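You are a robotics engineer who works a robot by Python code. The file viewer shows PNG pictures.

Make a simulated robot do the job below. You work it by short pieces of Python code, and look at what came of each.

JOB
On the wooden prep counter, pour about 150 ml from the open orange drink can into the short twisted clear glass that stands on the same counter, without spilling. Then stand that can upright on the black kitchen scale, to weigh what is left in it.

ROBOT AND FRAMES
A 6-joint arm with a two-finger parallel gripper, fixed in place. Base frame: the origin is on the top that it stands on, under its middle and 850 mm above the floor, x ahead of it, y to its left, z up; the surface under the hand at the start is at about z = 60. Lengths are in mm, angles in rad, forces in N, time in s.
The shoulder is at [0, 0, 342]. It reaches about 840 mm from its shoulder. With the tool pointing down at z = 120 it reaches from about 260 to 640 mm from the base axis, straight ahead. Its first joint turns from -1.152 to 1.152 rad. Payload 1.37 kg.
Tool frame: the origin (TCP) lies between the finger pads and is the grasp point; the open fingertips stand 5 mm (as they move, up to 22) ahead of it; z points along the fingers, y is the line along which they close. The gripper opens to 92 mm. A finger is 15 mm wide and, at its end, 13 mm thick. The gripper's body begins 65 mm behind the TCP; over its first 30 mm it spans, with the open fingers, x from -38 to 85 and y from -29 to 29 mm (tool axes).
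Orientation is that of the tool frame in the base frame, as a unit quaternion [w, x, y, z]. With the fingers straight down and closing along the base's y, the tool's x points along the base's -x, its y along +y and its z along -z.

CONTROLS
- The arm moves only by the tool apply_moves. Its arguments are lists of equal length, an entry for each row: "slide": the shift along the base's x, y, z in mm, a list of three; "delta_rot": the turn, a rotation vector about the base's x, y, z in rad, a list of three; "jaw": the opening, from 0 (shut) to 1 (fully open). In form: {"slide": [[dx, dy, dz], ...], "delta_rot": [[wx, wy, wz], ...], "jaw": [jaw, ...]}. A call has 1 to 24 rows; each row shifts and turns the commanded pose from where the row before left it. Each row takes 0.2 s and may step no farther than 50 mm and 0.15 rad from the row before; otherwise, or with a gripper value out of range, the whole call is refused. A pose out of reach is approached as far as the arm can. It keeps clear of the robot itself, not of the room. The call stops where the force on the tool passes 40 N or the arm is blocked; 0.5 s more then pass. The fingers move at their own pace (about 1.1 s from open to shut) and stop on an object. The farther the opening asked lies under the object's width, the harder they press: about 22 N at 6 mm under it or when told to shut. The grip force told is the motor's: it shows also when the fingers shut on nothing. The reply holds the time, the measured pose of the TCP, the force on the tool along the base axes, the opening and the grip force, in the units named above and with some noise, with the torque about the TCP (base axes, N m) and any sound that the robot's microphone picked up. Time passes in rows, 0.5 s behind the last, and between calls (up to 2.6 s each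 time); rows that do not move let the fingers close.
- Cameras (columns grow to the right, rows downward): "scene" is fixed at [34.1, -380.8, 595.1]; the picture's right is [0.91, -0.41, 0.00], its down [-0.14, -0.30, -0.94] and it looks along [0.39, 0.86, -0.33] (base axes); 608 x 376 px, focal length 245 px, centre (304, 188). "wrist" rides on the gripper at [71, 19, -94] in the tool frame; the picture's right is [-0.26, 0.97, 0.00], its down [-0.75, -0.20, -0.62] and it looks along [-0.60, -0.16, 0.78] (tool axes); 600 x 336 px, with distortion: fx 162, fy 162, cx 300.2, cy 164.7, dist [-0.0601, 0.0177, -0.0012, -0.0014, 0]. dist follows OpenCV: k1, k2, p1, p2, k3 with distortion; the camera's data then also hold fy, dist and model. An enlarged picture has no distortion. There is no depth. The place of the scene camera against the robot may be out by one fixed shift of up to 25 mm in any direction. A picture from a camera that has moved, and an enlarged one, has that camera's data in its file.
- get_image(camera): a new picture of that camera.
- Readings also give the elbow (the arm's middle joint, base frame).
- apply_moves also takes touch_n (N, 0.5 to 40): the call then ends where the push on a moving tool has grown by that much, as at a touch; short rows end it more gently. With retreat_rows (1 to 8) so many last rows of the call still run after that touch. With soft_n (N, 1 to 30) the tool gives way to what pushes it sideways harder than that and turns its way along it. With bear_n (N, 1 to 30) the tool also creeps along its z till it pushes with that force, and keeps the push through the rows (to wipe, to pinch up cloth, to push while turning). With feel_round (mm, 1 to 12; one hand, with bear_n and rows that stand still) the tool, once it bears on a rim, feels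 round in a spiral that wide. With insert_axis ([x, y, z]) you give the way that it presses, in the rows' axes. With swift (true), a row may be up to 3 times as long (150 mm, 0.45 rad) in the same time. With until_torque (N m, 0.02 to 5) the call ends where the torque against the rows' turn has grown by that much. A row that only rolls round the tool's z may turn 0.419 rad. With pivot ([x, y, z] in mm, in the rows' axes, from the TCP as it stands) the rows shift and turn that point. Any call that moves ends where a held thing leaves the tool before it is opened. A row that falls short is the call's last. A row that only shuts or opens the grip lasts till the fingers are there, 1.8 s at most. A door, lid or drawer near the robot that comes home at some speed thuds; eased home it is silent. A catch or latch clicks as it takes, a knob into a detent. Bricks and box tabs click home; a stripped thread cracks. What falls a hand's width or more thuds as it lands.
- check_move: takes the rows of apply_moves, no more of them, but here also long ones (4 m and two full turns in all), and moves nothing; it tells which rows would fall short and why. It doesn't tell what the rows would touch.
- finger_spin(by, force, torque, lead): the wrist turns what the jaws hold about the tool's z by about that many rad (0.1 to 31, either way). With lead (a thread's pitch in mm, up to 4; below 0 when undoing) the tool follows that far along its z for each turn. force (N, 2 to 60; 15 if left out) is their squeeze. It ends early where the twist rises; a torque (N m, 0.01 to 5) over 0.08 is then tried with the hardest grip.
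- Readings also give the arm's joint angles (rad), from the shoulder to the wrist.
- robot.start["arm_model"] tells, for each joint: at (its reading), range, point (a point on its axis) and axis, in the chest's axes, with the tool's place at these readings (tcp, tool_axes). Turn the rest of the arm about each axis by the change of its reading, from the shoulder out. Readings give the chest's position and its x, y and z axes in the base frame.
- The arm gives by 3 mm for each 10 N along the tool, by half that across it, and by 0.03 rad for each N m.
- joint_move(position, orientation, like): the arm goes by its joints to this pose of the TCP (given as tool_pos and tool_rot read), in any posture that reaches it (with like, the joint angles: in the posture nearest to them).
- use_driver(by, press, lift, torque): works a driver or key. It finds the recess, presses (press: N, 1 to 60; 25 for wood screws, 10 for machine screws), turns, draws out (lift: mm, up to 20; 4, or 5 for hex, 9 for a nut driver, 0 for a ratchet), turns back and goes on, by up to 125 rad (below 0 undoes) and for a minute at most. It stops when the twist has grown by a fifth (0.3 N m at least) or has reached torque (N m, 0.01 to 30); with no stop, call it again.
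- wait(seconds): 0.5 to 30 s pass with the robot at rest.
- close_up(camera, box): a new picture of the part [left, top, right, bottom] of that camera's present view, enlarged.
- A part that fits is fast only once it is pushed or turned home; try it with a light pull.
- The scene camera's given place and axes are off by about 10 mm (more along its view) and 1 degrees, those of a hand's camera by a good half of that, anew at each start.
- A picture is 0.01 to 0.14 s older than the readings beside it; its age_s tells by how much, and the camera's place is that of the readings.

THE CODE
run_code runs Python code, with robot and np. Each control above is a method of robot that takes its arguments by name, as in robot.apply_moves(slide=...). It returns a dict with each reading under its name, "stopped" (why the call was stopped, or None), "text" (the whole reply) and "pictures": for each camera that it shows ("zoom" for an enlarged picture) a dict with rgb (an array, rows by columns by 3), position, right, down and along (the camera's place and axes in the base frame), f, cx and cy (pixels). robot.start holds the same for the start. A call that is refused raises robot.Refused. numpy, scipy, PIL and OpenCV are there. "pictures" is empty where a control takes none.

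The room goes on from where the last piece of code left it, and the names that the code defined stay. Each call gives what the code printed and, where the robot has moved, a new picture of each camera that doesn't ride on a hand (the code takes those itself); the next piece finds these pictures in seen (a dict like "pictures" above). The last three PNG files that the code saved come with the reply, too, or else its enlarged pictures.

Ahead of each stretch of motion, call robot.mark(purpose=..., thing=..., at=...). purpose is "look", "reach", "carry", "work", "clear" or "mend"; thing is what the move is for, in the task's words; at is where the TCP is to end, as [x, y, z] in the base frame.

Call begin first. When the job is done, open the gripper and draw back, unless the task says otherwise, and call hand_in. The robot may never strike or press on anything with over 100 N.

Request:
begin()

```text
The code runs in /workdir/runs/start0.
t: 0.0
tool_pos: [427.3, 178.8, 451.0]
tool_rot: [0.0, 0.0, 1.0, 0.0]
ft_force: [0.0, 0.1, 0.2]
ft_torque: [0.0, 0.01, -0.01]
width: 91.7
grip_force: 0.2
joint angles: [-0.396, 0.443, 0.0, 1.262, 0.0, 1.436, 0.396]
elbow: [169.9, 72.6, 651.6]
chest position: [-0.3, -0.2, 341.9]
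chest axes: [[1.0, 0.0, 0.0], [0.0, 1.0, 0.0], [0.0, 0.0, 1.0]]
at 0 s; pictures: scene
```

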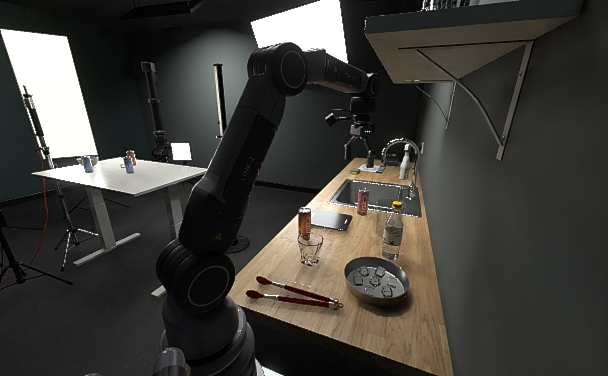

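```python
import numpy as np, cv2
from PIL import Image
print(robot.start.keys())
print(robot.start['arm_model'])
def save(p,name,scale=1):
    im=Image.fromarray(p['rgb'])
    if scale!=1: im=im.resize((int(im.width*scale),int(im.height*scale)),Image.LANCZOS)
    im.save(name)
def info(p): print({k:(v if k!='rgb' else v.shape) for k,v in p.items()})
w0=robot.get_image(camera='wrist')['pictures']['wrist']; info(w0); save(w0,'w0.png',2)
z0=robot.close_up(camera='scene',box=[270,170,430,290])['pictures']['zoom']; info(z0); save(z0,'z0.png')
z1=robot.close_up(camera='scene',box=[275,200,355,270])['pictures']['zoom']; info(z1); save(z1,'z1.png')
```

```text
dict_keys(['stopped', 'text', 't', 'tool_pos', 'tool_rot', 'ft_force', 'ft_torque', 'width', 'grip_force', 'joint angles', 'elbow', 'chest position', 'chest axes', 'pictures', 'arm_model'])
{'at': [-0.39689, 0.44401, 0.0, 1.26187, 0.0, 1.43571, 0.39689], 'range': [[-1.11701, 1.11701], [-1.46608, 2.05949], [0.0, 0.0], [0.03491, 2.56563], [-2.86234, 2.86234], [-2.00713, 2.00713], [-3.00197, 3.00197]], 'point': [[0.0, 0.0, -122.0], [0.0, 0.0, 0.0], [42.6, 17.9, 97.1], [167.4, 70.1, 310.6], [253.5, 106.2, 328.6], [428.5, 179.6, 302.9], [428.5, 179.6, 234.9]], 'axis': [[0.0, 0.0, -1.0], [-0.3865, 0.9223, 0.0], [0.0, 0.0, 0.0], [-0.3865, 0.9223, 0.0], [0.9139, 0.383, -0.1346], [-0.3865, 0.9223, 0.0001], [0.0, 0.0001, -1.0]], 'slides': [False, False, False, False, False, False, False], 'tcp': [428.5, 179.6, 108.9], 'tool_axes': [[-1.0, 0.0001, 0.0], [0.0001, 1.0, 0.0001], [0.0, 0.0001, -1.0]]}
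{'position': array([357.6, 199.3, 545.4]), 'right': array([ 2.618e-01,  9.652e-01, -8.000e-04]), 'down': array([ 0.7536, -0.2038,  0.6249]), 'along': array([ 0.6029, -0.1642, -0.7807]), 'f': 162.0, 'cx': 300.2, 'cy': 164.7, 'fy': 162.0, 'dist': array([-0.0601,  0.0177, -0.0012, -0.0014,  0.    ]), 'model': 'radial', 'age_s': 0.038, 'rgb': (336, 600, 3)}
{'position': array([  34.1, -380.8,  595.1]), 'right': array([ 0.9106, -0.4132,  0.    ]), 'down': array([-0.1383, -0.3048, -0.9423]), 'along': array([ 0.3894,  0.8581, -0.3347]), 'f': 767.6, 'cx': 159.9, 'cy': 56.4, 'age_s': 0.044, 'rgb': (376, 608, 3)}
{'position': array([  34.1, -380.8,  595.1]), 'right': array([ 0.9106, -0.4132,  0.    ]), 'down': array([-0.1383, -0.3048, -0.9423]), 'along': array([ 0.3894,  0.8581, -0.3347]), 'f': 1315.9, 'cx': 244.9, 'cy': -64.5, 'age_s': 0.044, 'rgb': (376, 608, 3)}
at 0 s; pictures: w0.png, z0.png, z1.png
```

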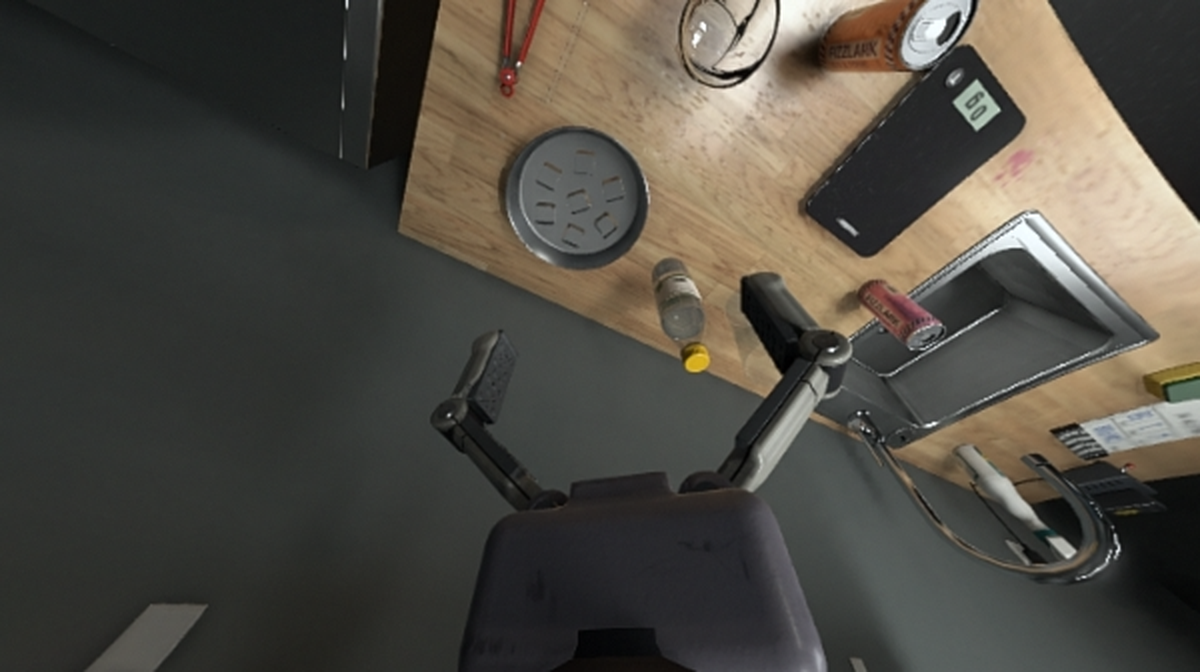

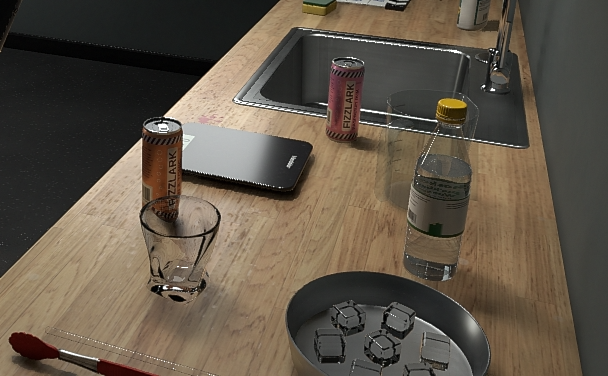

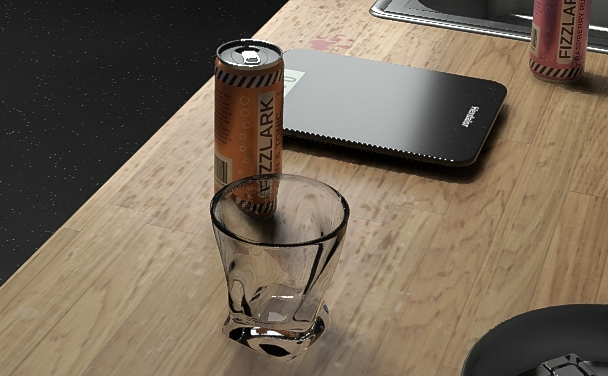

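```python
z2=robot.close_up(camera='wrist',box=[390,0,510,67])['pictures']['zoom']; info(z2); save(z2,'z2.png',2)
z3=robot.close_up(camera='wrist',box=[310,0,430,67])['pictures']['zoom']; info(z3); save(z3,'z3.png',2)
z4=robot.close_up(camera='scene',box=[280,202,340,244])['pictures']['zoom']; info(z4); save(z4,'z4.png',2)
```

```text
{'position': array([357.6, 199.3, 545.4]), 'right': array([ 2.618e-01,  9.652e-01, -8.000e-04]), 'down': array([ 0.7536, -0.2038,  0.6249]), 'along': array([ 0.6029, -0.1642, -0.7807]), 'f': 747.2, 'cx': -424.4, 'cy': 797.8, 'age_s': 0.038, 'rgb': (332, 600, 3)}
{'position': array([357.6, 199.3, 545.4]), 'right': array([ 2.618e-01,  9.652e-01, -8.000e-04]), 'down': array([ 0.7536, -0.2038,  0.6249]), 'along': array([ 0.6029, -0.1642, -0.7807]), 'f': 730.9, 'cx': -32.3, 'cy': 780.8, 'age_s': 0.038, 'rgb': (332, 600, 3)}
{'position': array([  34.1, -380.8,  595.1]), 'right': array([ 0.9106, -0.4132,  0.    ]), 'down': array([-0.1383, -0.3048, -0.9423]), 'along': array([ 0.3894,  0.8581, -0.3347]), 'f': 2193.2, 'cx': 250.3, 'cy': -125.3, 'age_s': 0.044, 'rgb': (376, 608, 3)}
at 0 s; pictures: z2.png, z3.png, z4.png
```

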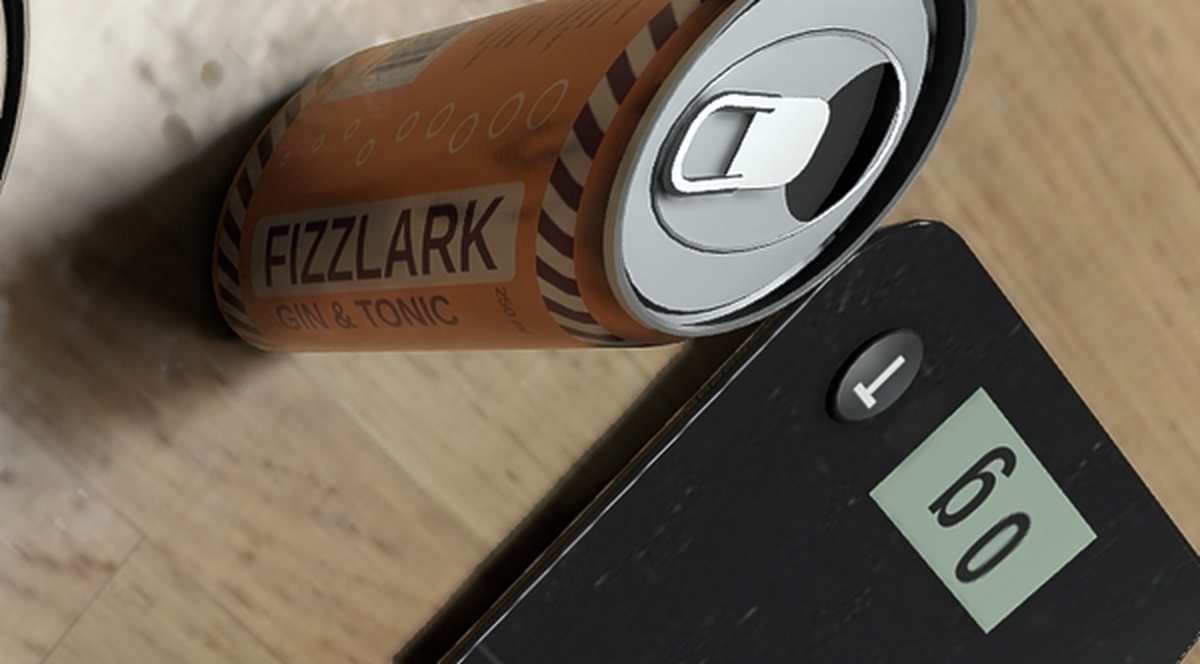

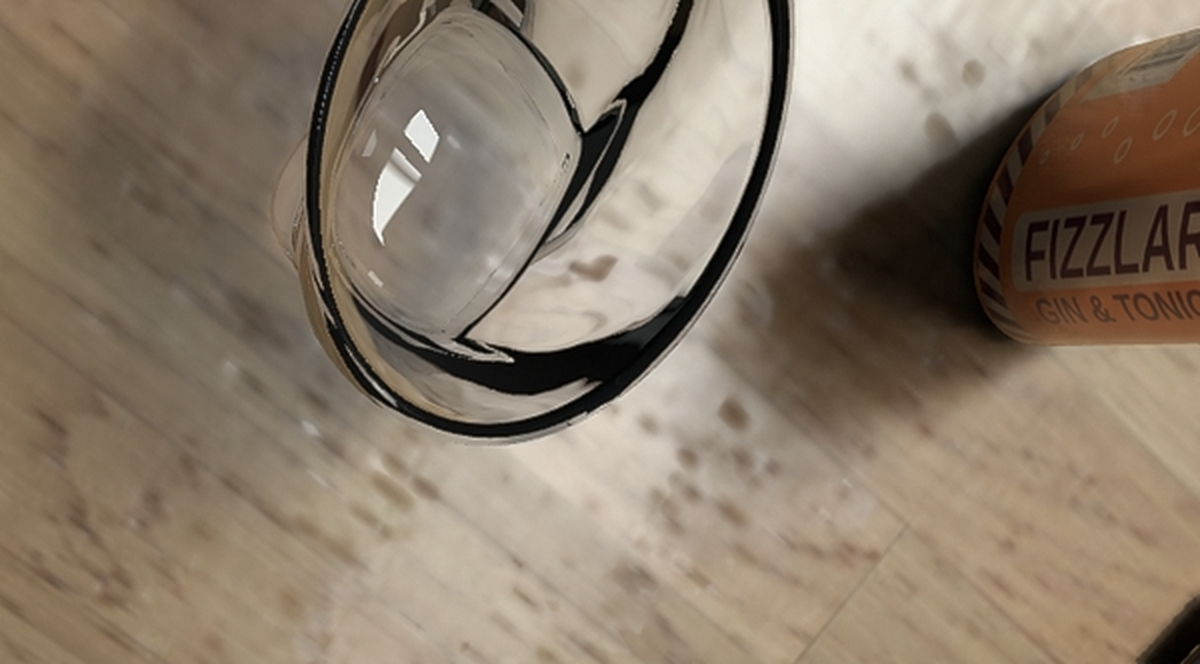

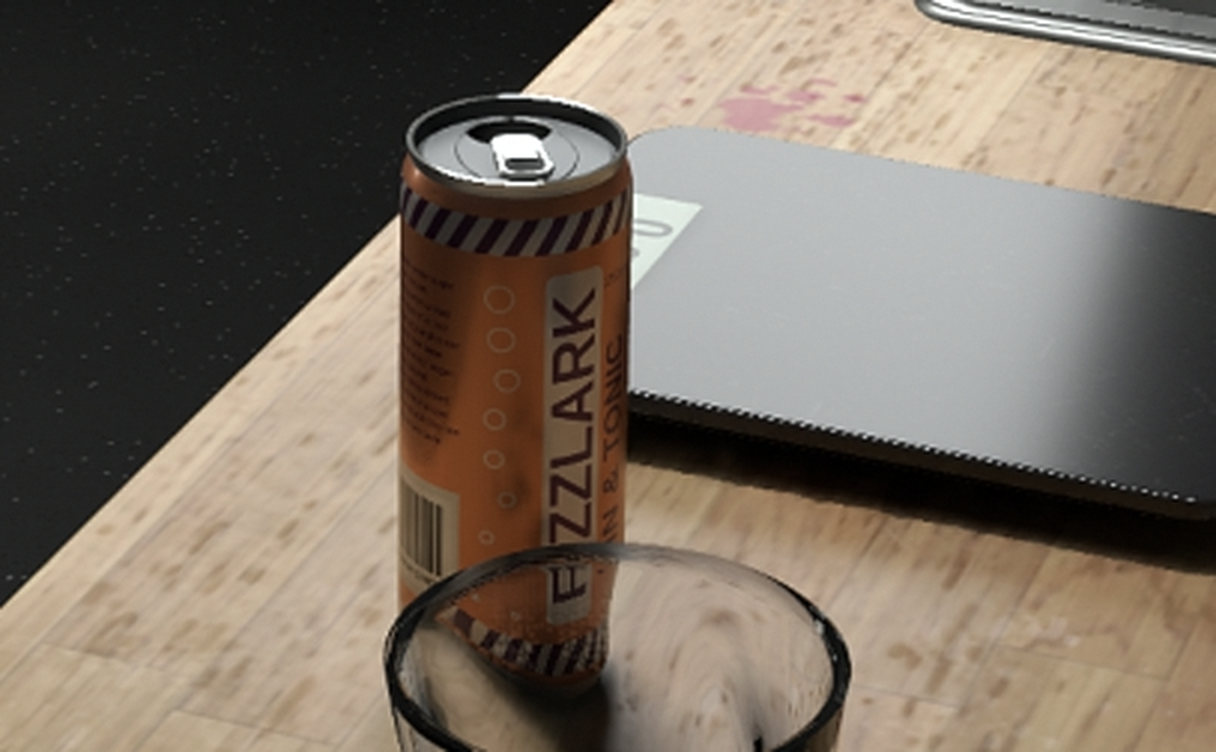

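```python
def ray(p,u,v):
    if 'dist' in p:
        K=np.array([[p['f'],0,p['cx']],[0,p['fy'],p['cy']],[0,0,1]])
        x,y=cv2.undistortPoints(np.array([[[u,v]]],float),K,p['dist'])[0,0]
    else: x=(u-p['cx'])/p['f']; y=(v-p['cy'])/p['f']
    d=p['along']+x*p['right']+y*p['down']
    return np.array(p['position'],float),d/np.linalg.norm(d)
def onz(p,u,v,z):
    o,d=ray(p,u,v); return o+d*(z-o[2])/d[2]
def proj(p,X):
    X=np.atleast_2d(X)-p['position']
    x=X@p['right']/(X@p['along']); y=X@p['down']/(X@p['along'])
    if 'dist' in p:
        k1,k2,p1,p2,k3=p['dist']; r2=x*x+y*y; f=1+k1*r2+k2*r2*r2+k3*r2**3
        x,y=x*f+2*p1*x*y+p2*(r2+2*x*x), y*f+p1*(r2+2*y*y)+2*p2*x*y
    return np.stack([p['cx']+p['f']*x,p['cy']+p['f']*y],-1)
def tri(rs):
    A=np.zeros((3,3));b=np.zeros(3)
    for o,d in rs:
        M=np.eye(3)-np.outer(d,d);A+=M;b+=M@o
    X=np.linalg.solve(A,b)
    return X,[np.linalg.norm(np.cross(X-o,d)) for o,d in rs]
np.set_printoptions(precision=3,suppress=True)
print('can tab',tri([ray(z2,785/2,140/2),ray(z4,518/2,146/2)]))
print('scale 0',tri([ray(z2,995/2,545/2),ray(z4,650/2,228/2)]))
print('lcd corner',tri([ray(z2,987/2,633/2),ray(z4,702/2,206/2)]))
print('bottle cap',tri([ray(w0,696/2,360/2),ray(z0,452,102)]))
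print('pink top',tri([ray(w0,926/2,336/2),ray(z0,348,62)]))
z5=robot.close_up(camera='wrist',box=[390,15,530,135])['pictures']['zoom']; info(z5); save(z5,'z5.png',2)
z6=robot.close_up(camera='scene',box=[282,228,340,268])['pictures']['zoom']; info(z6); save(z6,'z6.png',2)
z7=robot.close_up(camera='scene',box=[300,198,370,238])['pictures']['zoom']; info(z7); save(z7,'z7.png',2)
```

```text
can tab (array([412.455, 481.561, 168.302]), [np.float64(17.03464763576394), np.float64(17.034647635763985)])
scale 0 (array([535.841, 666.501,  41.108]), [np.float64(20.373634220124462), np.float64(20.373634220124544)])
lcd corner (array([560.497, 679.989,  36.47 ]), [np.float64(19.468369939115668), np.float64(19.46836993911571)])
bottle cap (array([690.371, 241.866, 235.565]), [np.float64(7.095342554204296), np.float64(7.095342554204224)])
pink top (array([880.481, 681.11 , 111.659]), [np.float64(12.343415033676996), np.float64(12.34341503367663)])
{'position': array([357.6, 199.3, 545.4]), 'right': array([ 0.262,  0.965, -0.001]), 'down': array([ 0.754, -0.204,  0.625]), 'along': array([ 0.603, -0.164, -0.781]), 'f': 423.8, 'cx': -136.9, 'cy': 410.9, 'age_s': 0.038, 'rgb': (332, 600, 3)}
{'position': array([  34.1, -380.8,  595.1]), 'right': array([ 0.911, -0.413,  0.   ]), 'down': array([-0.138, -0.305, -0.942]), 'along': array([ 0.389,  0.858, -0.335]), 'f': 2302.9, 'cx': 238.2, 'cy': -376.0, 'age_s': 0.044, 'rgb': (376, 608, 3)}
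{'position': array([  34.1, -380.8,  595.1]), 'right': array([ 0.911, -0.413,  0.   ]), 'down': array([-0.138, -0.305, -0.942]), 'along': array([ 0.389,  0.858, -0.335]), 'f': 2127.9, 'cx': 34.7, 'cy': -72.6, 'age_s': 0.044, 'rgb': (376, 608, 3)}
at 0 s; pictures: z5.png, z6.png, z7.png
```

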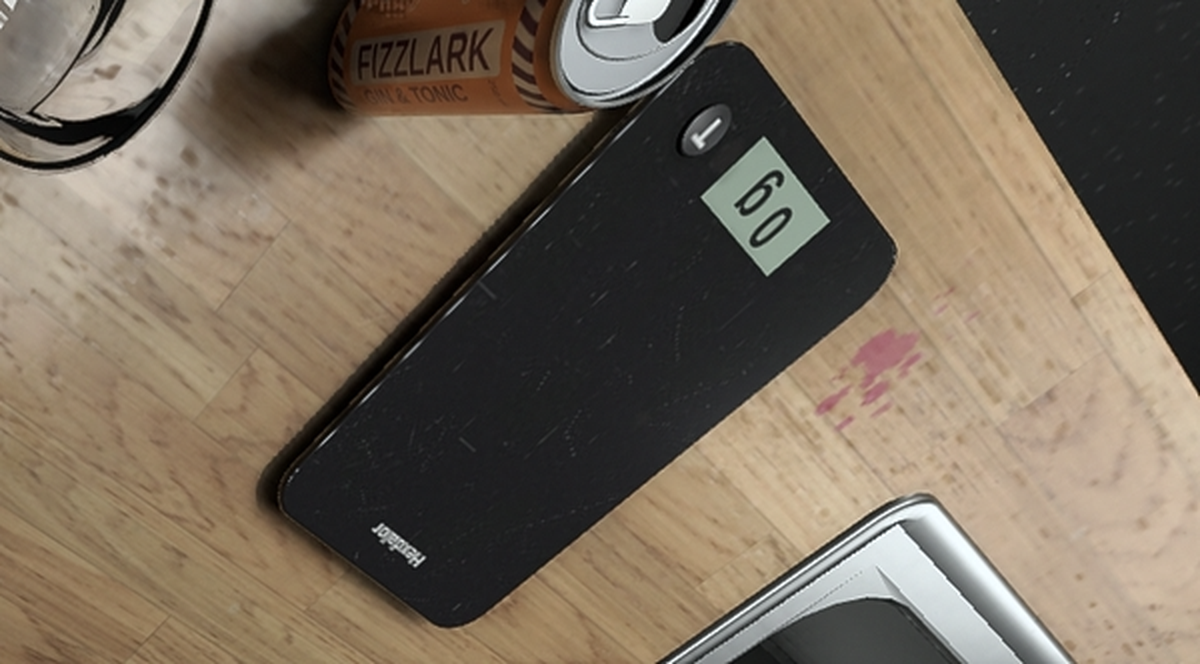

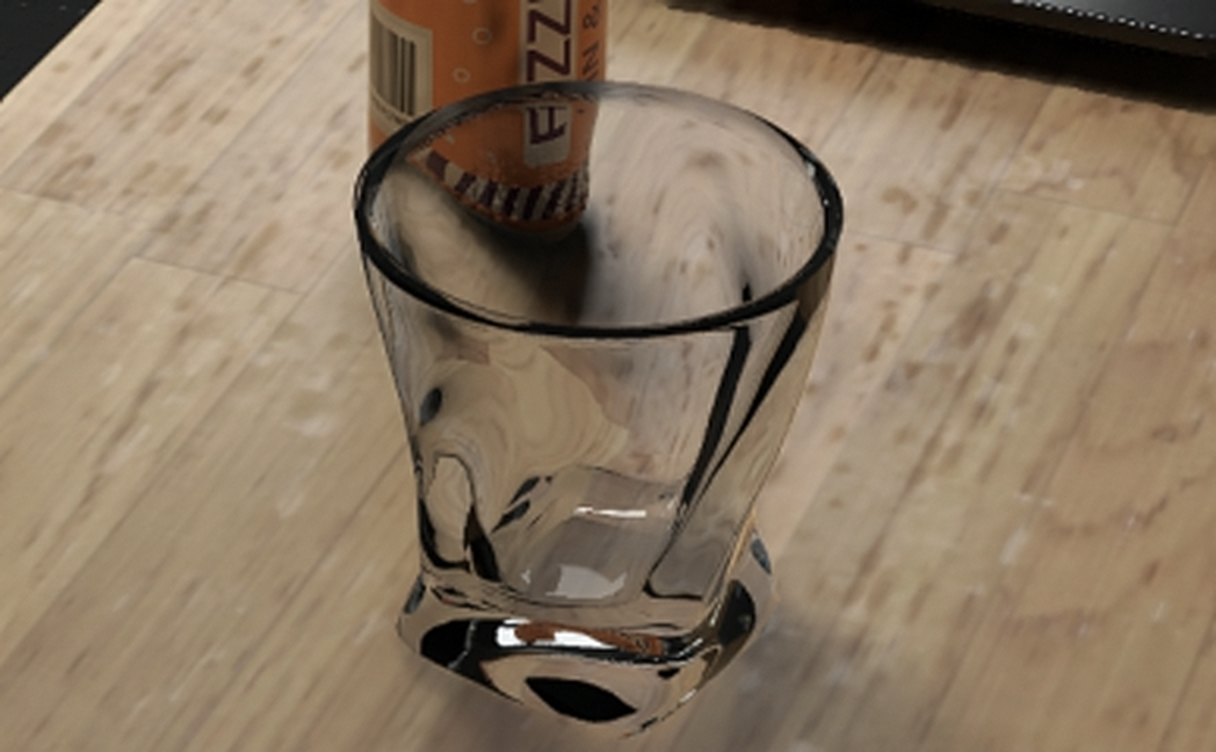

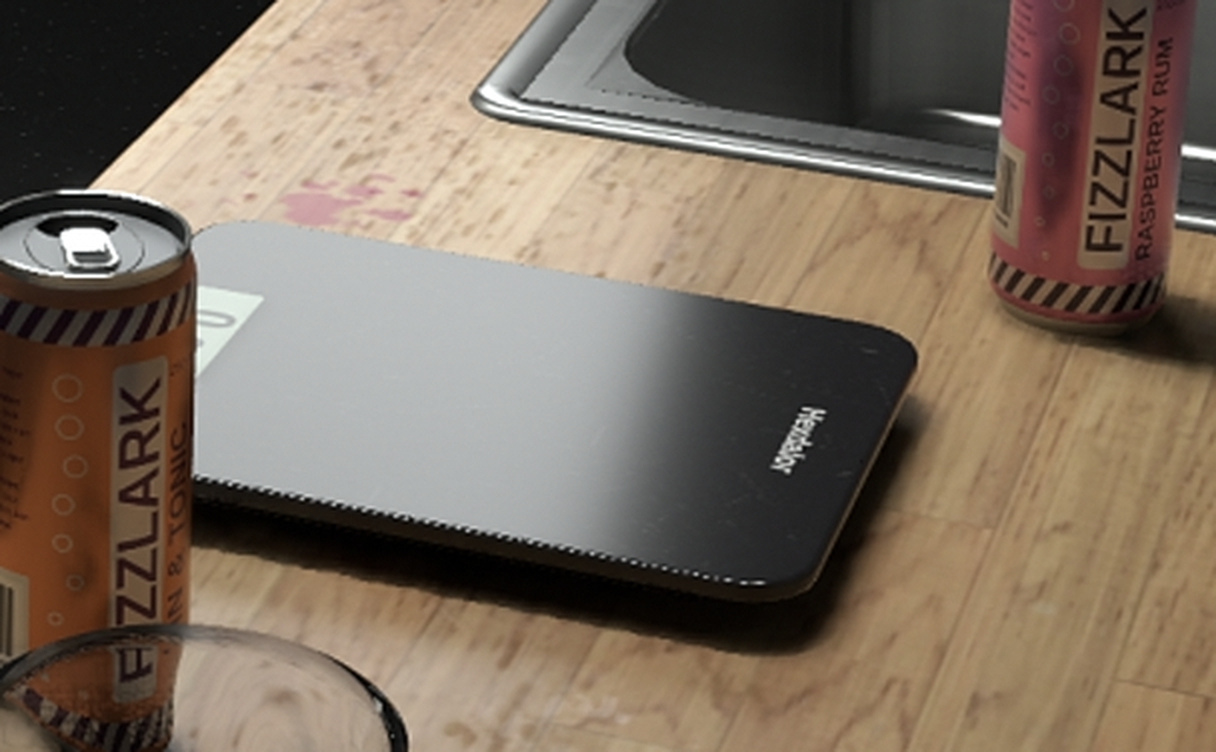

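```python
z8=robot.close_up(camera='wrist',box=[190,0,370,140])['pictures']['zoom']; save(z8,'z8.png',2)
z9=robot.close_up(camera='scene',box=[300,245,430,325])['pictures']['zoom']; save(z9,'z9.png',2)
z10=robot.close_up(camera='wrist',box=[310,110,490,200])['pictures']['zoom']; save(z10,'z10.png',2)
```

```text
at 0 s; pictures: z8.png, z9.png, z10.png
```

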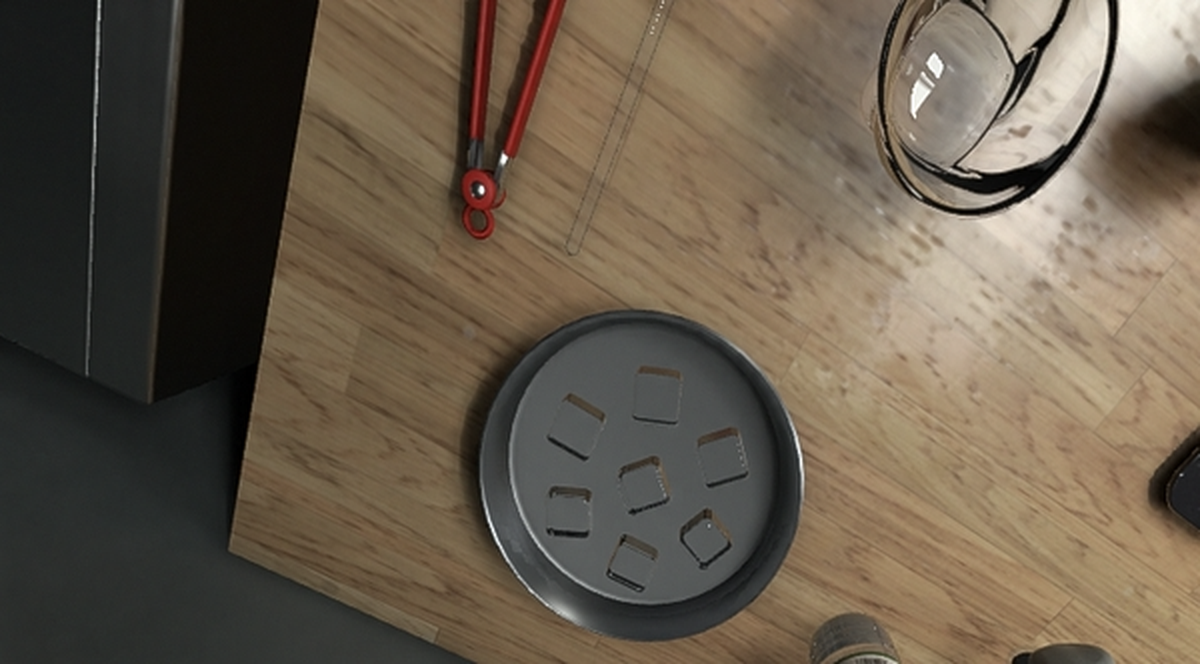

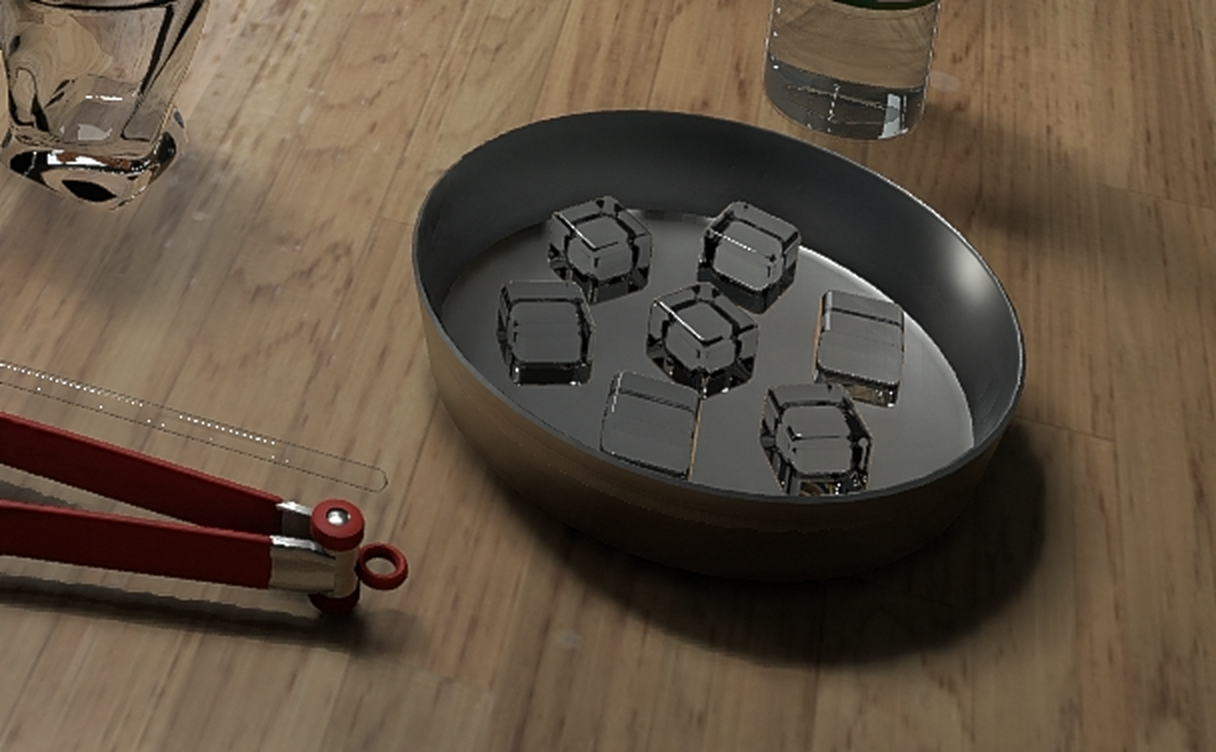

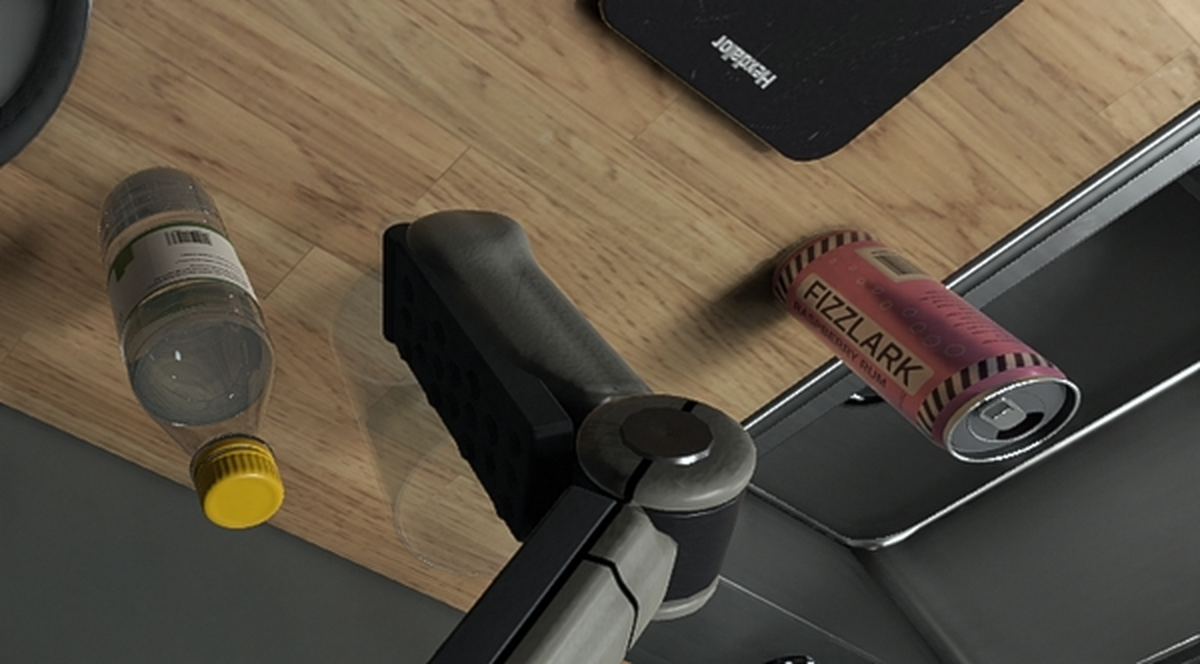

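```python
from scipy.optimize import least_squares
from scipy.spatial.transform import Rotation as Rot
def Rq(q): return Rot.from_quat([q[1],q[2],q[3],q[0]]).as_matrix()
R0=Rq(robot.start['tool_rot'])
for p in (w0,z2,z3,z5,z8,z10): p['cam']='w'; p['Rt']=R0
for p in (z0,z1,z4,z6,z7,z9): p['cam']='s'
def corr(p,c):
    q=dict(p)
    if p['cam']=='s': dp=c[0:3]; R=Rot.from_rotvec(c[3:6]).as_matrix()
    else: dp=p['Rt']@c[6:9]; R=Rot.from_rotvec(p['Rt']@c[9:12]).as_matrix()
    q['position']=p['position']+dp
    for k in('right','down','along'): q[k]=R@p[k]
    return q
h=lambda p,u,v:(p,(u+0.5)/2-0.5,(v+0.5)/2-0.5)
obs={'tab':[h(z2,785,140),h(z4,518,146)],
'zero':[h(z2,995,545),h(z4,650,228)],
'lcd':[h(z2,987,633),h(z4,702,206)],
'logo':[h(z5,400,547),h(z7,797,440)],
'stain':[h(z5,885,350),h(z7,312,207)],
'rivet':[h(z8,479,189),h(z9,338,517)],
'ring':[h(z8,479,222),h(z9,382,565)],
'rod':[h(z8,572,250),h(z9,380,480)],
'spot':[h(z8,468,331),h(z9,568,639)],
'cap':[h(z10,243,497),(z0,452,103)],
'pink':[h(z10,1013,420),(z0,348,62)]}
onc=['stain','spot']
def BA(obs,onc,c0=np.zeros(12)):
    names=list(obs)
    X0=np.concatenate([tri([ray(*o) for o in obs[n]])[0] for n in names])
    def res(x):
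        c=x[:12]; zc=x[12]; P=x[13:].reshape(-1,3); r=[]
        r+=list(c[:3]/15)+list(c[3:6]/0.015)+list(c[6:9]/4)+list(c[9:12]/0.009)+[(zc-60)/4]
        for n,X in zip(names,P):
            for p,u,v in obs[n]:
                o,d=ray(corr(p,c),u,v); e=(X-o)/np.linalg.norm(X-o)
                r+=list(np.cross(e,d)/0.0015)
            if n in onc: r.append((X[2]-zc)/0.5)
        return np.array(r)
    s=least_squares(res,np.concatenate([c0,[60],X0]),x_scale='jac')
    print('cost',s.cost,'c',s.x[:13])
    P=dict(zip(names,s.x[13:].reshape(-1,3)))
    for n in names: print(n,P[n],np.round(tri([ray(corr(p,s.x[:12]),u,v) for p,u,v in obs[n]])[1],1))
    return s.x[:12],s.x[12],P
C,ZC,P=BA(obs,onc)
```

```text
cost 3.0239904047618977 c [-2.021 14.635  4.37   0.01  -0.005  0.019 -0.144 -1.041 -0.765  0.005
  0.002  0.005 58.925]
tab [397.897 473.686 190.654] [0.2 0.2]
zero [510.573 641.99   77.027] [0.8 0.8]
lcd [532.317 650.355  75.857] [0.1 0.1]
logo [628.38  514.074  74.131] [0.8 0.8]
stain [591.237 738.27   58.932] [0. 0.]
rivet [327.126  94.288  88.03 ] [0.1 0.1]
ring [338.155  85.294  73.951] [0.3 0.3]
rod [362.243 125.6    62.28 ] [0.1 0.1]
spot [381.846  53.118  58.901] [0.1 0.1]
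cap [646.377 235.186 272.03 ] [0.4 0.4]
pink [774.158 587.776 189.958] [0.2 0.2]
at 0 s; pictures: none, as the robot has not moved
```

```python
def fitcircle(pts,x0,C):
    def res(x):
        return [np.linalg.norm(onz(corr(p,C),u,v,x[2])[:2]-x[:2])-x[3] for p,u,v in pts]
    s=least_squares(res,x0); return s.x,np.round(s.fun,1)
canrim=[h(z4,*a) for a in [(406,137),(628,145),(515,93),(517,188),(440,108),(600,113),(440,172),(590,177)]]+[h(z2,*a) for a in [(612,240),(680,335),(800,300),(900,200),(960,90),(975,20),(650,130),(735,0)]]
print('can',fitcircle(canrim,[398,474,192,26],C))
glrim=[h(z6,*a) for a in [(353,205),(844,212),(598,81),(600,338),(420,118),(780,125),(420,298),(780,300)]]+[h(z3,*a) for a in [(305,180),(340,350),(490,441),(620,395),(742,255),(793,50),(345,20)]]
print('glass',fitcircle(glrim,[370,300,150,45],C))
zc2=corr(z2,C)
for n,a in dict(hole_a=(892,65),hole_b=(805,222),hole_out=(872,165),hole_in=(815,150),tab_back=(690,140),tab_front=(825,140),h1=(830,97),h2=(785,188)).items():
    print(n,onz(zc2,*h(z2,*a)[1:],189))
zc4=corr(z4,C)
for n,a in dict(hole_l=(468,134),hole_r=(552,131),hole_out=(508,119),tab_back=(527,176),tab_front=(512,136)).items():
    print(n,onz(zc4,*h(z4,*a)[1:],189))
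zc5=corr(z5,C)
for a in [(735,25),(912,262),(445,645),(268,495),(705,130),(765,205)]: print('scale',onz(zc5,*h(z5,*a)[1:],76))
s0=robot.start['pictures']['scene']; s0['cam']='s'; sc=corr(s0,C)
for n,a in dict(c1=(229,295),c2=(353,158),c3=(453,375),c4=(421,185),c5=(400,368),tong1=(250,294),tong2=(260,279),bowl=(378,290),bottle=(391,256)).items(): print(n,onz(sc,*a,59))
print('jug',onz(corr(z0,C),425,195,59))
```

```text
can (array([397.945, 473.201, 192.245,  25.404]), array([ 0.1, -0.2,  1.4,  0.8, -0. , -1. , -0.6,  0.5,  0.2, -0.1,  0.5,
       -0.2, -0.4, -0.4, -1.1,  0.5]))
glass (array([352.576, 320.078, 151.612,  45.937]), array([-0.2, -0. ,  0.3,  0.1,  0.3,  0.3,  0.5,  0.4,  0.2,  0.1, -0.5,
       -0.4,  0.4, -0.7, -0.7]))
hole_a [392.441 488.692 189.   ]
hole_b [410.821 482.408 189.   ]
hole_out [405.569 490.616 189.   ]
hole_in [400.811 480.44  189.   ]
tab_back [393.702 459.414 189.   ]
tab_front [399.847 481.588 189.   ]
h1 [394.059 480.284 189.   ]
h2 [404.899 477.349 189.   ]
hole_l [391.689 487.4   189.   ]
hole_r [410.146 481.35  189.   ]
hole_out [403.544 491.63  189.   ]
tab_back [394.859 460.762 189.   ]
tab_front [400.546 482.38  189.   ]
scale [429.051 597.49   76.   ]
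scale [543.528 711.427  76.   ]
scale [700.764 551.476  76.   ]
scale [577.599 438.197  76.   ]
scale [463.72  599.818  76.   ]
scale [500.754 636.494  76.   ]
c1 [ 59.686 264.089  59.   ]
c2 [1523.898 1782.487   59.   ]
c3 [ 464.212 -158.815   59.   ]
c4 [1443.88   818.792   59.   ]
c5 [ 372.096 -103.452   59.   ]
tong1 [118.233 243.397  59.   ]
tong2 [161.857 297.382  59.   ]
bowl [483.188 104.984  59.   ]
bottle [645.498 229.329  59.   ]
jug [763.053 375.636  59.   ]
at 0 s; pictures: none, as the robot has not moved
```

```python
z11=robot.close_up(camera='scene',box=[290,70,430,170])['pictures']['zoom']; z11['cam']='s'; save(z11,'z11.png',2)
am=robot.start['arm_model']
AT=np.array(am['at']); PT=np.array(am['point']); AX=np.array(am['axis']); RG=np.array(am['range']); CH=np.array([0,0,342.])
IDX=[0,1,3,4,5,6]
def fk(q):
    R=np.eye(3); t=np.zeros(3); pts=[]
    for i in range(7):
        pts.append(R@PT[i]+t+CH)
        if i==2: continue
        Ri=Rot.from_rotvec(AX[i]/np.linalg.norm(AX[i])*(q[i]-AT[i])).as_matrix()
        t=t+R@(PT[i]-Ri@PT[i]); R=R@Ri
    return R@np.array(am['tcp'])+t+CH, R@np.array(am['tool_axes']).T, np.array(pts)
def ik(p,R,q0):
    q0=np.array(q0,float)
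    def res(x):
        q=q0.copy(); q[IDX]=x; a,b,_=fk(q)
        return np.concatenate([(a-p)/200,Rot.from_matrix(b@R.T).as_rotvec(),1e-4*(x-q0[IDX])])
    s=least_squares(res,q0[IDX]); q=q0.copy(); q[IDX]=s.x
    return q,np.linalg.norm(s.fun[:3])*200
def Rtool(al,be):
    al,be=np.radians([al,be])
    z=np.array([np.cos(al)*np.cos(be),np.sin(al)*np.cos(be),-np.sin(be)]); y=np.array([-np.sin(al),np.cos(al),0])
    return np.stack([np.cross(y,z),y,z],1)
print(Rtool(0,90))
p0=np.array(robot.start['tool_pos'])
zz=corr(z11,C)
for n,v in dict(tcp=[0,0,0],cam=[71,19,-94],wr=[0,0,-194],f1=[0,46,0],f2=[0,-46,0],b=[85,0,-65]).items(): print(n,proj(zz,p0+R0@np.array(v))*2)
print(robot.start['text'])
```

```text
[[-1. -0.  0.]
 [ 0.  1.  0.]
 [-0.  0. -1.]]
tcp [[592.341 688.904]]
cam [[405.719 425.533]]
wr [[634.89  111.009]]
f1 [[522.268 664.509]]
f2 [[671.311 716.395]]
b [[394.053 520.475]]
t: 0.0
tool_pos: [427.3, 178.8, 451.0]
tool_rot: [0.0, 0.0, 1.0, 0.0]
ft_force: [0.0, 0.1, 0.2]
ft_torque: [0.0, 0.01, -0.01]
width: 91.7
grip_force: 0.2
joint angles: [-0.396, 0.443, 0.0, 1.262, 0.0, 1.436, 0.396]
elbow: [169.9, 72.6, 651.6]
chest position: [-0.3, -0.2, 341.9]
chest axes: [[1.0, 0.0, 0.0], [0.0, 1.0, 0.0], [0.0, 0.0, 1.0]]
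at 0 s; pictures: z11.png
```

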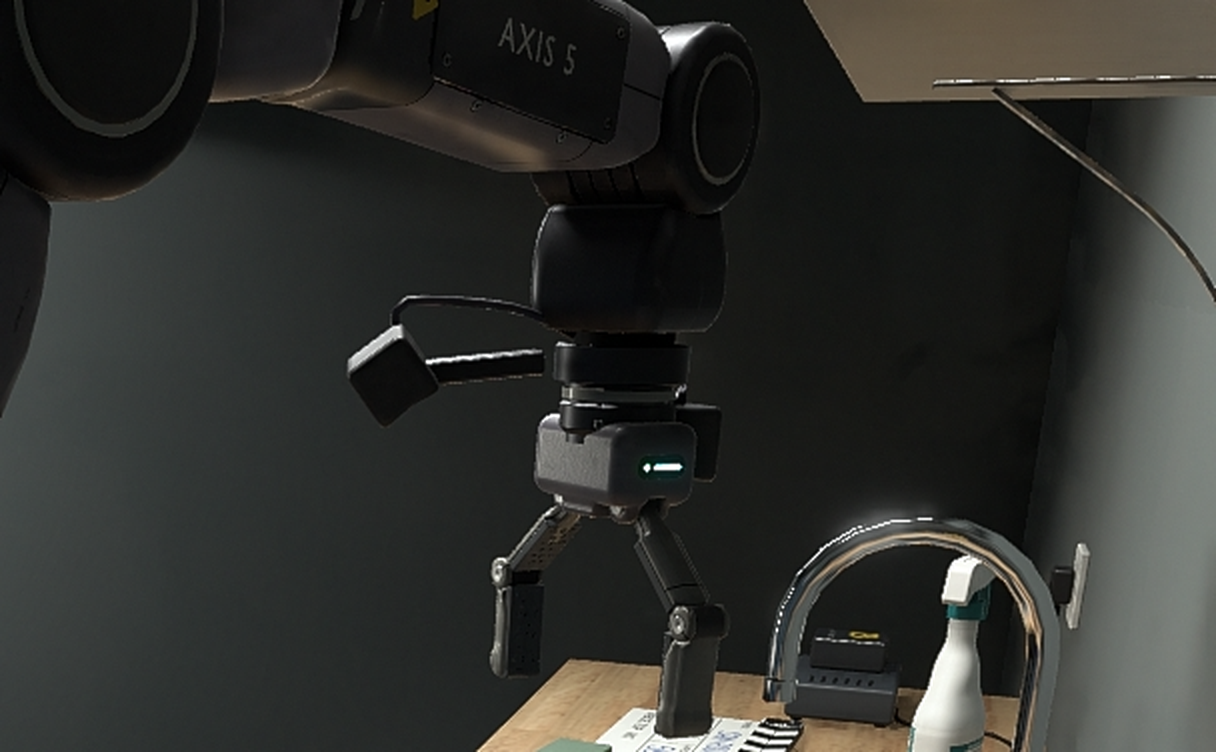

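```python
CAN=np.array([398,473.2,59.]); GL=np.array([352.6,320.1,151.6]); HOLE=73.; H=133.5
def Rz(d): return Rot.from_euler('z',d,degrees=True).as_matrix()
def Ry(d): return Rot.from_euler('y',d,degrees=True).as_matrix()
def mkgrasp(al,be,gh):
    # tool pose in can frame (x toward hole, z up, origin base)
    return np.array([0,0,gh]), Rz(-HOLE)@Rtool(al,be)
def tool_from_can(pc,Rc,g): return pc+Rc@g[0], Rc@g[1]
LIP=np.array([25,0,H])
def pourpose(psi,th,lip,g):
    Rc=Rz(psi)@Ry(th); return tool_from_can(lip-Rc@LIP,Rc,g)
for be in (22,30,38):
  for al in (10,20,30):
    g=mkgrasp(al,be,72)
    p,R=tool_from_can(CAN,Rz(HOLE),g)
    q=np.array(robot.start['joint angles'])
    rv=Rot.from_matrix(R@R0.T).as_rotvec()
    for s in np.linspace(0,1,12): q,e=ik(p0+(p-p0)*s,Rot.from_rotvec(rv*s).as_matrix()@R0,q)
    print('be',be,'al',al,'grasp',q[IDX],round(e,1),'camz',(p+R@[78,21,-103])[2].round())
    q,e=ik(p+[0,0,115],R,q); print('    lift',q[IDX],round(e,1)); ql=q
    for psi in (73,95):
        q=ql
        for th,hh in ((0,120),(30,55),(60,30),(85,15)):
            p,R=pourpose(psi,th,GL+[0,0,hh]-Rz(psi)@[15,0,0],g); q,e=ik(p,R,q)
            if th in(30,85): print('    psi',psi,th,q[IDX],round(e,1),'cam',(p+R@[78,21,-103]).round())
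    p,R=tool_from_can(np.array([552,563,76]),Rz(HOLE+32-al),g); q,e=ik(p,R,ql); print('    place',q[IDX],round(e,1))
```

```text
be 22 al 10 grasp [-1.107  1.197  1.497 -1.994  0.956  2.702] 0.0 camz 97.0
    lift [-1.107  0.934  1.59  -1.874  0.895  2.503] 0.0
    psi 73 30 [-1.009  0.864  2.292 -2.055  1.013  2.602] 0.0 cam [203. 243. 156.]
    psi 73 85 [-1.067  0.911  1.967 -1.271  1.165  1.188] 0.0 cam [203. 245. 221.]
    psi 95 30 [-0.793  0.86   2.403 -2.679  1.114  2.65 ] 0.0 cam [243. 193. 156.]
    psi 95 85 [-0.986  0.866  2.174 -1.805  1.076  1.361] 0.0 cam [242. 195. 221.]
    place [-0.864  1.483  0.643 -2.057  0.321  2.197] 0.0
be 22 al 20 grasp [-1.063  1.165  1.608 -2.278  0.925  2.842] 0.0 camz 97.0
    lift [-1.063  0.893  1.7   -2.156  0.816  2.653] 0.0
    psi 73 30 [-0.936  0.816  2.364 -2.31   0.948  2.653] 0.0 cam [206. 224. 166.]
    psi 73 85 [-1.025  0.843  1.975 -1.198  1.029  1.017] 0.0 cam [211. 241. 241.]
    psi 95 30 [-0.694  0.814  2.417 -2.929  1.01   2.641] 0.0 cam [253. 176. 166.]
    psi 95 85 [-0.946  0.796  2.156 -1.729  0.898  1.159] 0.0 cam [251. 194. 241.]
    place [-0.864  1.483  0.643 -2.057  0.321  2.197] 0.0
be 22 al 30 grasp [-1.007  1.144  1.689 -2.569  0.919  2.963] 0.0 camz 97.0
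    lift [-1.007  0.864  1.78  -2.47   0.766  2.815] 0.0
    psi 73 30 [-0.845  0.774  2.411 -2.583  0.881  2.698] 0.0 cam [212. 205. 175.]
    psi 73 85 [-0.975  0.789  1.967 -1.081  0.91   0.806] 0.0 cam [222. 236. 260.]
    psi 95 30 [-0.597  0.774  2.399 -3.195  0.877  2.666] 0.0 cam [266. 161. 175.]
    psi 95 85 [-0.899  0.743  2.115 -1.572  0.741  0.888] 0.0 cam [263. 193. 260.]
    place [-0.864  1.483  0.643 -2.057  0.321  2.197] 0.0
be 30 al 10 grasp [-1.088  1.15   1.492 -1.887  0.806  2.588] 0.0 camz 115.0
    lift [-1.088  0.898  1.557 -1.705  0.764  2.33 ] 0.0
    psi 73 30 [-0.992  0.815  2.235 -1.898  0.857  2.42 ] 0.0 cam [202. 251. 172.]
    psi 73 85 [-1.054  0.949  1.855 -1.121  1.249  1.065] 0.0 cam [206. 263. 224.]
    psi 95 30 [-0.812  0.8    2.349 -2.537  0.896  2.537] 0.0 cam [239. 200. 172.]
    psi 95 85 [-1.005  0.894  2.072 -1.597  1.108  1.208] 0.0 cam [238. 212. 224.]
    place [-0.858  1.49   0.532 -1.235  0.274  1.377] 0.0
be 30 al 20 grasp [-1.047  1.118  1.596 -2.189  0.752  2.74 ] 0.0 camz 115.0
    lift [-1.047  0.857  1.66  -1.987  0.654  2.476] 0.0
    psi 73 30 [-0.927  0.767  2.3   -2.139  0.762  2.467] 0.0 cam [205. 232. 182.]
    psi 73 85 [-1.018  0.889  1.863 -1.043  1.137  0.888] 0.0 cam [213. 258. 245.]
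    psi 95 30 [-0.726  0.758  2.362 -2.779  0.784  2.543] 0.0 cam [249. 183. 182.]
    psi 95 85 [-0.969  0.833  2.056 -1.507  0.967  0.99 ] 0.0 cam [247. 211. 245.]
    place [-0.858  1.49   0.532 -1.235  0.274  1.377] 0.0
be 30 al 30 grasp [-0.995  1.095  1.671 -2.507  0.726  2.888] 0.0 camz 115.0
    lift [-0.995  0.827  1.735 -2.328  0.572  2.665] 0.0
    psi 73 30 [-0.848  0.726  2.342 -2.408  0.667  2.525] 0.0 cam [212. 212. 192.]
    psi 73 85 [-0.974  0.842  1.855 -0.934  1.045  0.681] 0.0 cam [225. 253. 264.]
    psi 95 30 [-0.639  0.725  2.346 -3.05   0.653  2.59 ] 0.0 cam [263. 167. 192.]
    psi 95 85 [-0.928  0.788  2.019 -1.356  0.852  0.72 ] 0.0 cam [259. 210. 264.]
    place [-0.858  1.49   0.532 -1.235  0.274  1.377] 0.0
be 38 al 10 grasp [-1.065  1.114  1.467 -1.72   0.668  2.411] 0.0 camz 133.0
    lift [-1.065  0.874  1.507 -1.465  0.664  2.087] 0.0
    psi 73 30 [-0.969  0.783  2.167 -1.679  0.738  2.181] 0.0 cam [204. 260. 187.]
    psi 73 85 [-1.037  0.993  1.741 -0.997  1.351  0.965] 0.0 cam [210. 280. 226.]
    psi 95 30 [-0.824  0.76   2.279 -2.329  0.705  2.348] 0.0 cam [237. 209. 187.]
    psi 95 85 [-1.013  0.932  1.964 -1.417  1.173  1.072] 0.0 cam [235. 230. 226.]
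    place [-0.851  1.603  0.193 -0.485  0.505  0.614] 1.7
be 38 al 20 grasp [-1.027  1.082  1.562 -2.032  0.585  2.568] 0.0 camz 133.0
    lift [-1.027  0.835  1.601 -1.707  0.522  2.188] 0.0
    psi 73 30 [-0.913  0.737  2.223 -1.878  0.618  2.193] 0.0 cam [207. 240. 198.]
    psi 73 85 [-1.006  0.942  1.748 -0.922  1.261  0.788] 0.0 cam [218. 276. 247.]
    psi 95 30 [-0.751  0.723  2.29  -2.55   0.581  2.352] 0.0 cam [248. 191. 198.]
    psi 95 85 [-0.982  0.88   1.95  -1.327  1.065  0.852] 0.0 cam [244. 228. 247.]
    place [-0.851  1.603  0.193 -0.485  0.505  0.614] 1.7
be 38 al 30 grasp [-0.981  1.06   1.631 -2.385  0.531  2.752] 0.0 camz 133.0
    lift [-0.981  0.806  1.67  -2.039  0.4    2.367] 0.0
    psi 73 30 [-0.845  0.7    2.26  -2.105  0.495  2.223] 0.0 cam [214. 220. 208.]
    psi 73 85 [-0.967  0.901  1.741 -0.826  1.19   0.592] 0.0 cam [229. 271. 266.]
    psi 95 30 [-0.676  0.696  2.276 -2.811  0.444  2.404] 0.0 cam [261. 176. 208.]
    psi 95 85 [-0.947  0.843  1.917 -1.197  0.983  0.598] 0.0 cam [257. 228. 266.]
    place [-0.851  1.603  0.193 -0.485  0.505  0.614] 1.7
at 0 s; pictures: none, as the robot has not moved
```

```python
AL,BE,GH=18,28,72
G=mkgrasp(AL,BE,GH)
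pg,Rg=tool_from_can(CAN,Rz(HOLE),G)
ppre=pg-85*Rg[:,2]
cmd={'p':p0.copy(),'R':R0.copy(),'jaw':1.0,'q':np.array(robot.start['joint angles'])}
def rows(poses,jaw=None):
    p,R=cmd['p'],cmd['R']; S=[];D=[]
    for a,b in poses:
        S.append([float(x) for x in a-p]); D.append([float(x) for x in Rot.from_matrix(b@R.T).as_rotvec()]); p,R=a,b
    if jaw is None: jaw=cmd['jaw']
    J=[float(jaw)]*len(S) if np.isscalar(jaw) else [float(j) for j in jaw]
    return dict(slide=S,delta_rot=D,jaw=J)
LOG=[]
def go(poses,jaw=None,quiet=False,**kw):
    rw=rows(poses,jaw); r=robot.apply_moves(**rw,**kw); LOG.append(r)
    cmd['p'],cmd['R']=poses[-1]; cmd['jaw']=rw['jaw'][-1]; cmd['q']=np.array(r['joint angles'])
    if not quiet:
        print(r['text']); print('err',np.array(r['tool_pos'])-cmd['p'],Rot.from_matrix(Rq(r['tool_rot'])@cmd['R'].T).as_rotvec())
    if r['stopped']: print('STOPPED',r['stopped']); cmd['p']=np.array(r['tool_pos']); cmd['R']=Rq(r['tool_rot'])
    return r
HP={'fL':([0,53,0],9),'fR':([0,-53,0],9),'kL':([0,56,-28],11),'kR':([0,-56,-28],11),'cam':([80,21,-103],22),'body':([0,0,-82],42),'fl':([0,0,-150],40),'wr':([0,0,-194],55)}
def dcyl(X,c,r,zt):
    a=max(np.linalg.norm(X[:2]-c[:2])-r,0); b=max(X[2]-zt,0); return np.hypot(a,b)
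def sim(poses,q=None,can=True):
    q=cmd['q'] if q is None else q
    for p,R in poses:
        q,e=ik(p,R,q)
        pts={k:(p+R@np.array(v),r) for k,(v,r) in HP.items()}
        dg=min((dcyl(X,GL,46,GL[2])-r,k) for k,(X,r) in pts.items()); dc=min((dcyl(X,CAN,27,193)-r,k) for k,(X,r) in pts.items()); dz=min((X[2]-r-59,k) for k,(X,r) in pts.items())
        print(p.round(),q[IDX].round(2),round(e,1),'gl %.0f %s'%dg,('can %.0f %s'%dc) if can else '','z %.0f %s'%dz)
    return q
def ease(n):
    t=np.arange(1,n+1)/n; return t*t*(3-2*t)
def bez(P,s):
    P=[np.array(x,float) for x in P]
    while len(P)>1: P=[a+(b-a)*s for a,b in zip(P[:-1],P[1:])]
    return P[0]
def slerp(Ra,Rb,s): return Rot.from_rotvec(Rot.from_matrix(Rb@Ra.T).as_rotvec()*s).as_matrix()@Ra
path=[(bez([p0,p0+[-45,110,-70],ppre-60*Rg[:,2]+[10,0,45],ppre],s),Rtool(AL*s**2,90+(BE-90)*s)) for s in ease(20)]
sim(path)
print(robot.check_move(**rows(path))['text'])
```

```text
[426. 181. 449.] [-0.4   0.44  1.28 -0.    1.42  0.4 ] 0.0 gl 296 fL can 325 fL z 381 fL
[423. 188. 445.] [-0.42  0.42  1.32 -0.01  1.37  0.43] 0.0 gl 290 fL can 317 fL z 377 fL
[419. 199. 438.] [-0.46  0.41  1.37 -0.03  1.31  0.46] 0.0 gl 281 fL can 304 fL z 370 fL
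[412. 214. 427.] [-0.5   0.39  1.44 -0.06  1.22  0.52] 0.0 gl 269 fL can 286 fL z 359 fL
[403. 232. 414.] [-0.56  0.38  1.51 -0.1   1.11  0.59] 0.0 gl 254 fL can 264 fL z 346 fL
[393. 253. 398.] [-0.63  0.37  1.59 -0.16  0.99  0.69] 0.0 gl 237 fL can 239 fL z 330 fL
[381. 276. 379.] [-0.71  0.37  1.67 -0.25  0.88  0.82] 0.0 gl 218 fL can 211 fL z 311 fL
[369. 301. 358.] [-0.79  0.39  1.74 -0.37  0.76  0.99] 0.0 gl 197 fL can 182 fL z 290 fL
[357. 325. 335.] [-0.87  0.43  1.79 -0.55  0.67  1.2 ] 0.0 gl 175 fR can 153 fL z 267 fL
[345. 350. 312.] [-0.95  0.48  1.83 -0.77  0.6   1.46] 0.0 gl 152 fR can 126 fL z 244 fL
[335. 372. 289.] [-1.02  0.54  1.86 -1.01  0.57  1.75] 0.0 gl 128 fR can 103 fL z 221 fL
[327. 392. 266.] [-1.08  0.61  1.87 -1.26  0.58  2.01] 0.0 gl 106 fR can 83 fL z 198 fL
[321. 409. 245.] [-1.12  0.68  1.88 -1.47  0.62  2.24] 0.0 gl 84 fR can 70 fL z 177 fL
[318. 423. 226.] [-1.15  0.75  1.87 -1.65  0.66  2.42] 0.0 gl 66 fR can 63 fL z 153 cam
[317. 434. 209.] [-1.17  0.81  1.87 -1.79  0.72  2.56] 0.0 gl 52 fR can 60 fL z 128 cam
[318. 441. 196.] [-1.18  0.86  1.87 -1.9   0.77  2.66] 0.0 gl 42 fR can 59 fL z 107 cam
[321. 446. 185.] [-1.19  0.91  1.86 -1.99  0.82  2.74] 0.0 gl 36 fR can 59 fL z 90 cam
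[324. 448. 177.] [-1.18  0.94  1.86 -2.05  0.86  2.79] 0.0 gl 33 fR can 58 fL z 78 cam
[326. 450. 173.] [-1.18  0.96  1.86 -2.09  0.89  2.82] 0.0 gl 31 fR can 56 fL z 70 cam
[327. 450. 171.] [-1.18  0.97  1.86 -2.1   0.9   2.83] 0.0 gl 30 fR can 56 fL z 68 cam
would fall short: row 13, 14, 15, 16 (row 13: joint 1 at its end (1 is at the shoulder); short by 4.0 mm and 0.017 rad; no clear posture reaches the last pose from here; it does with the tool turned by [0.017, 0.209, 0.157] rad about the base axes)
at 0 s; pictures: scene
```

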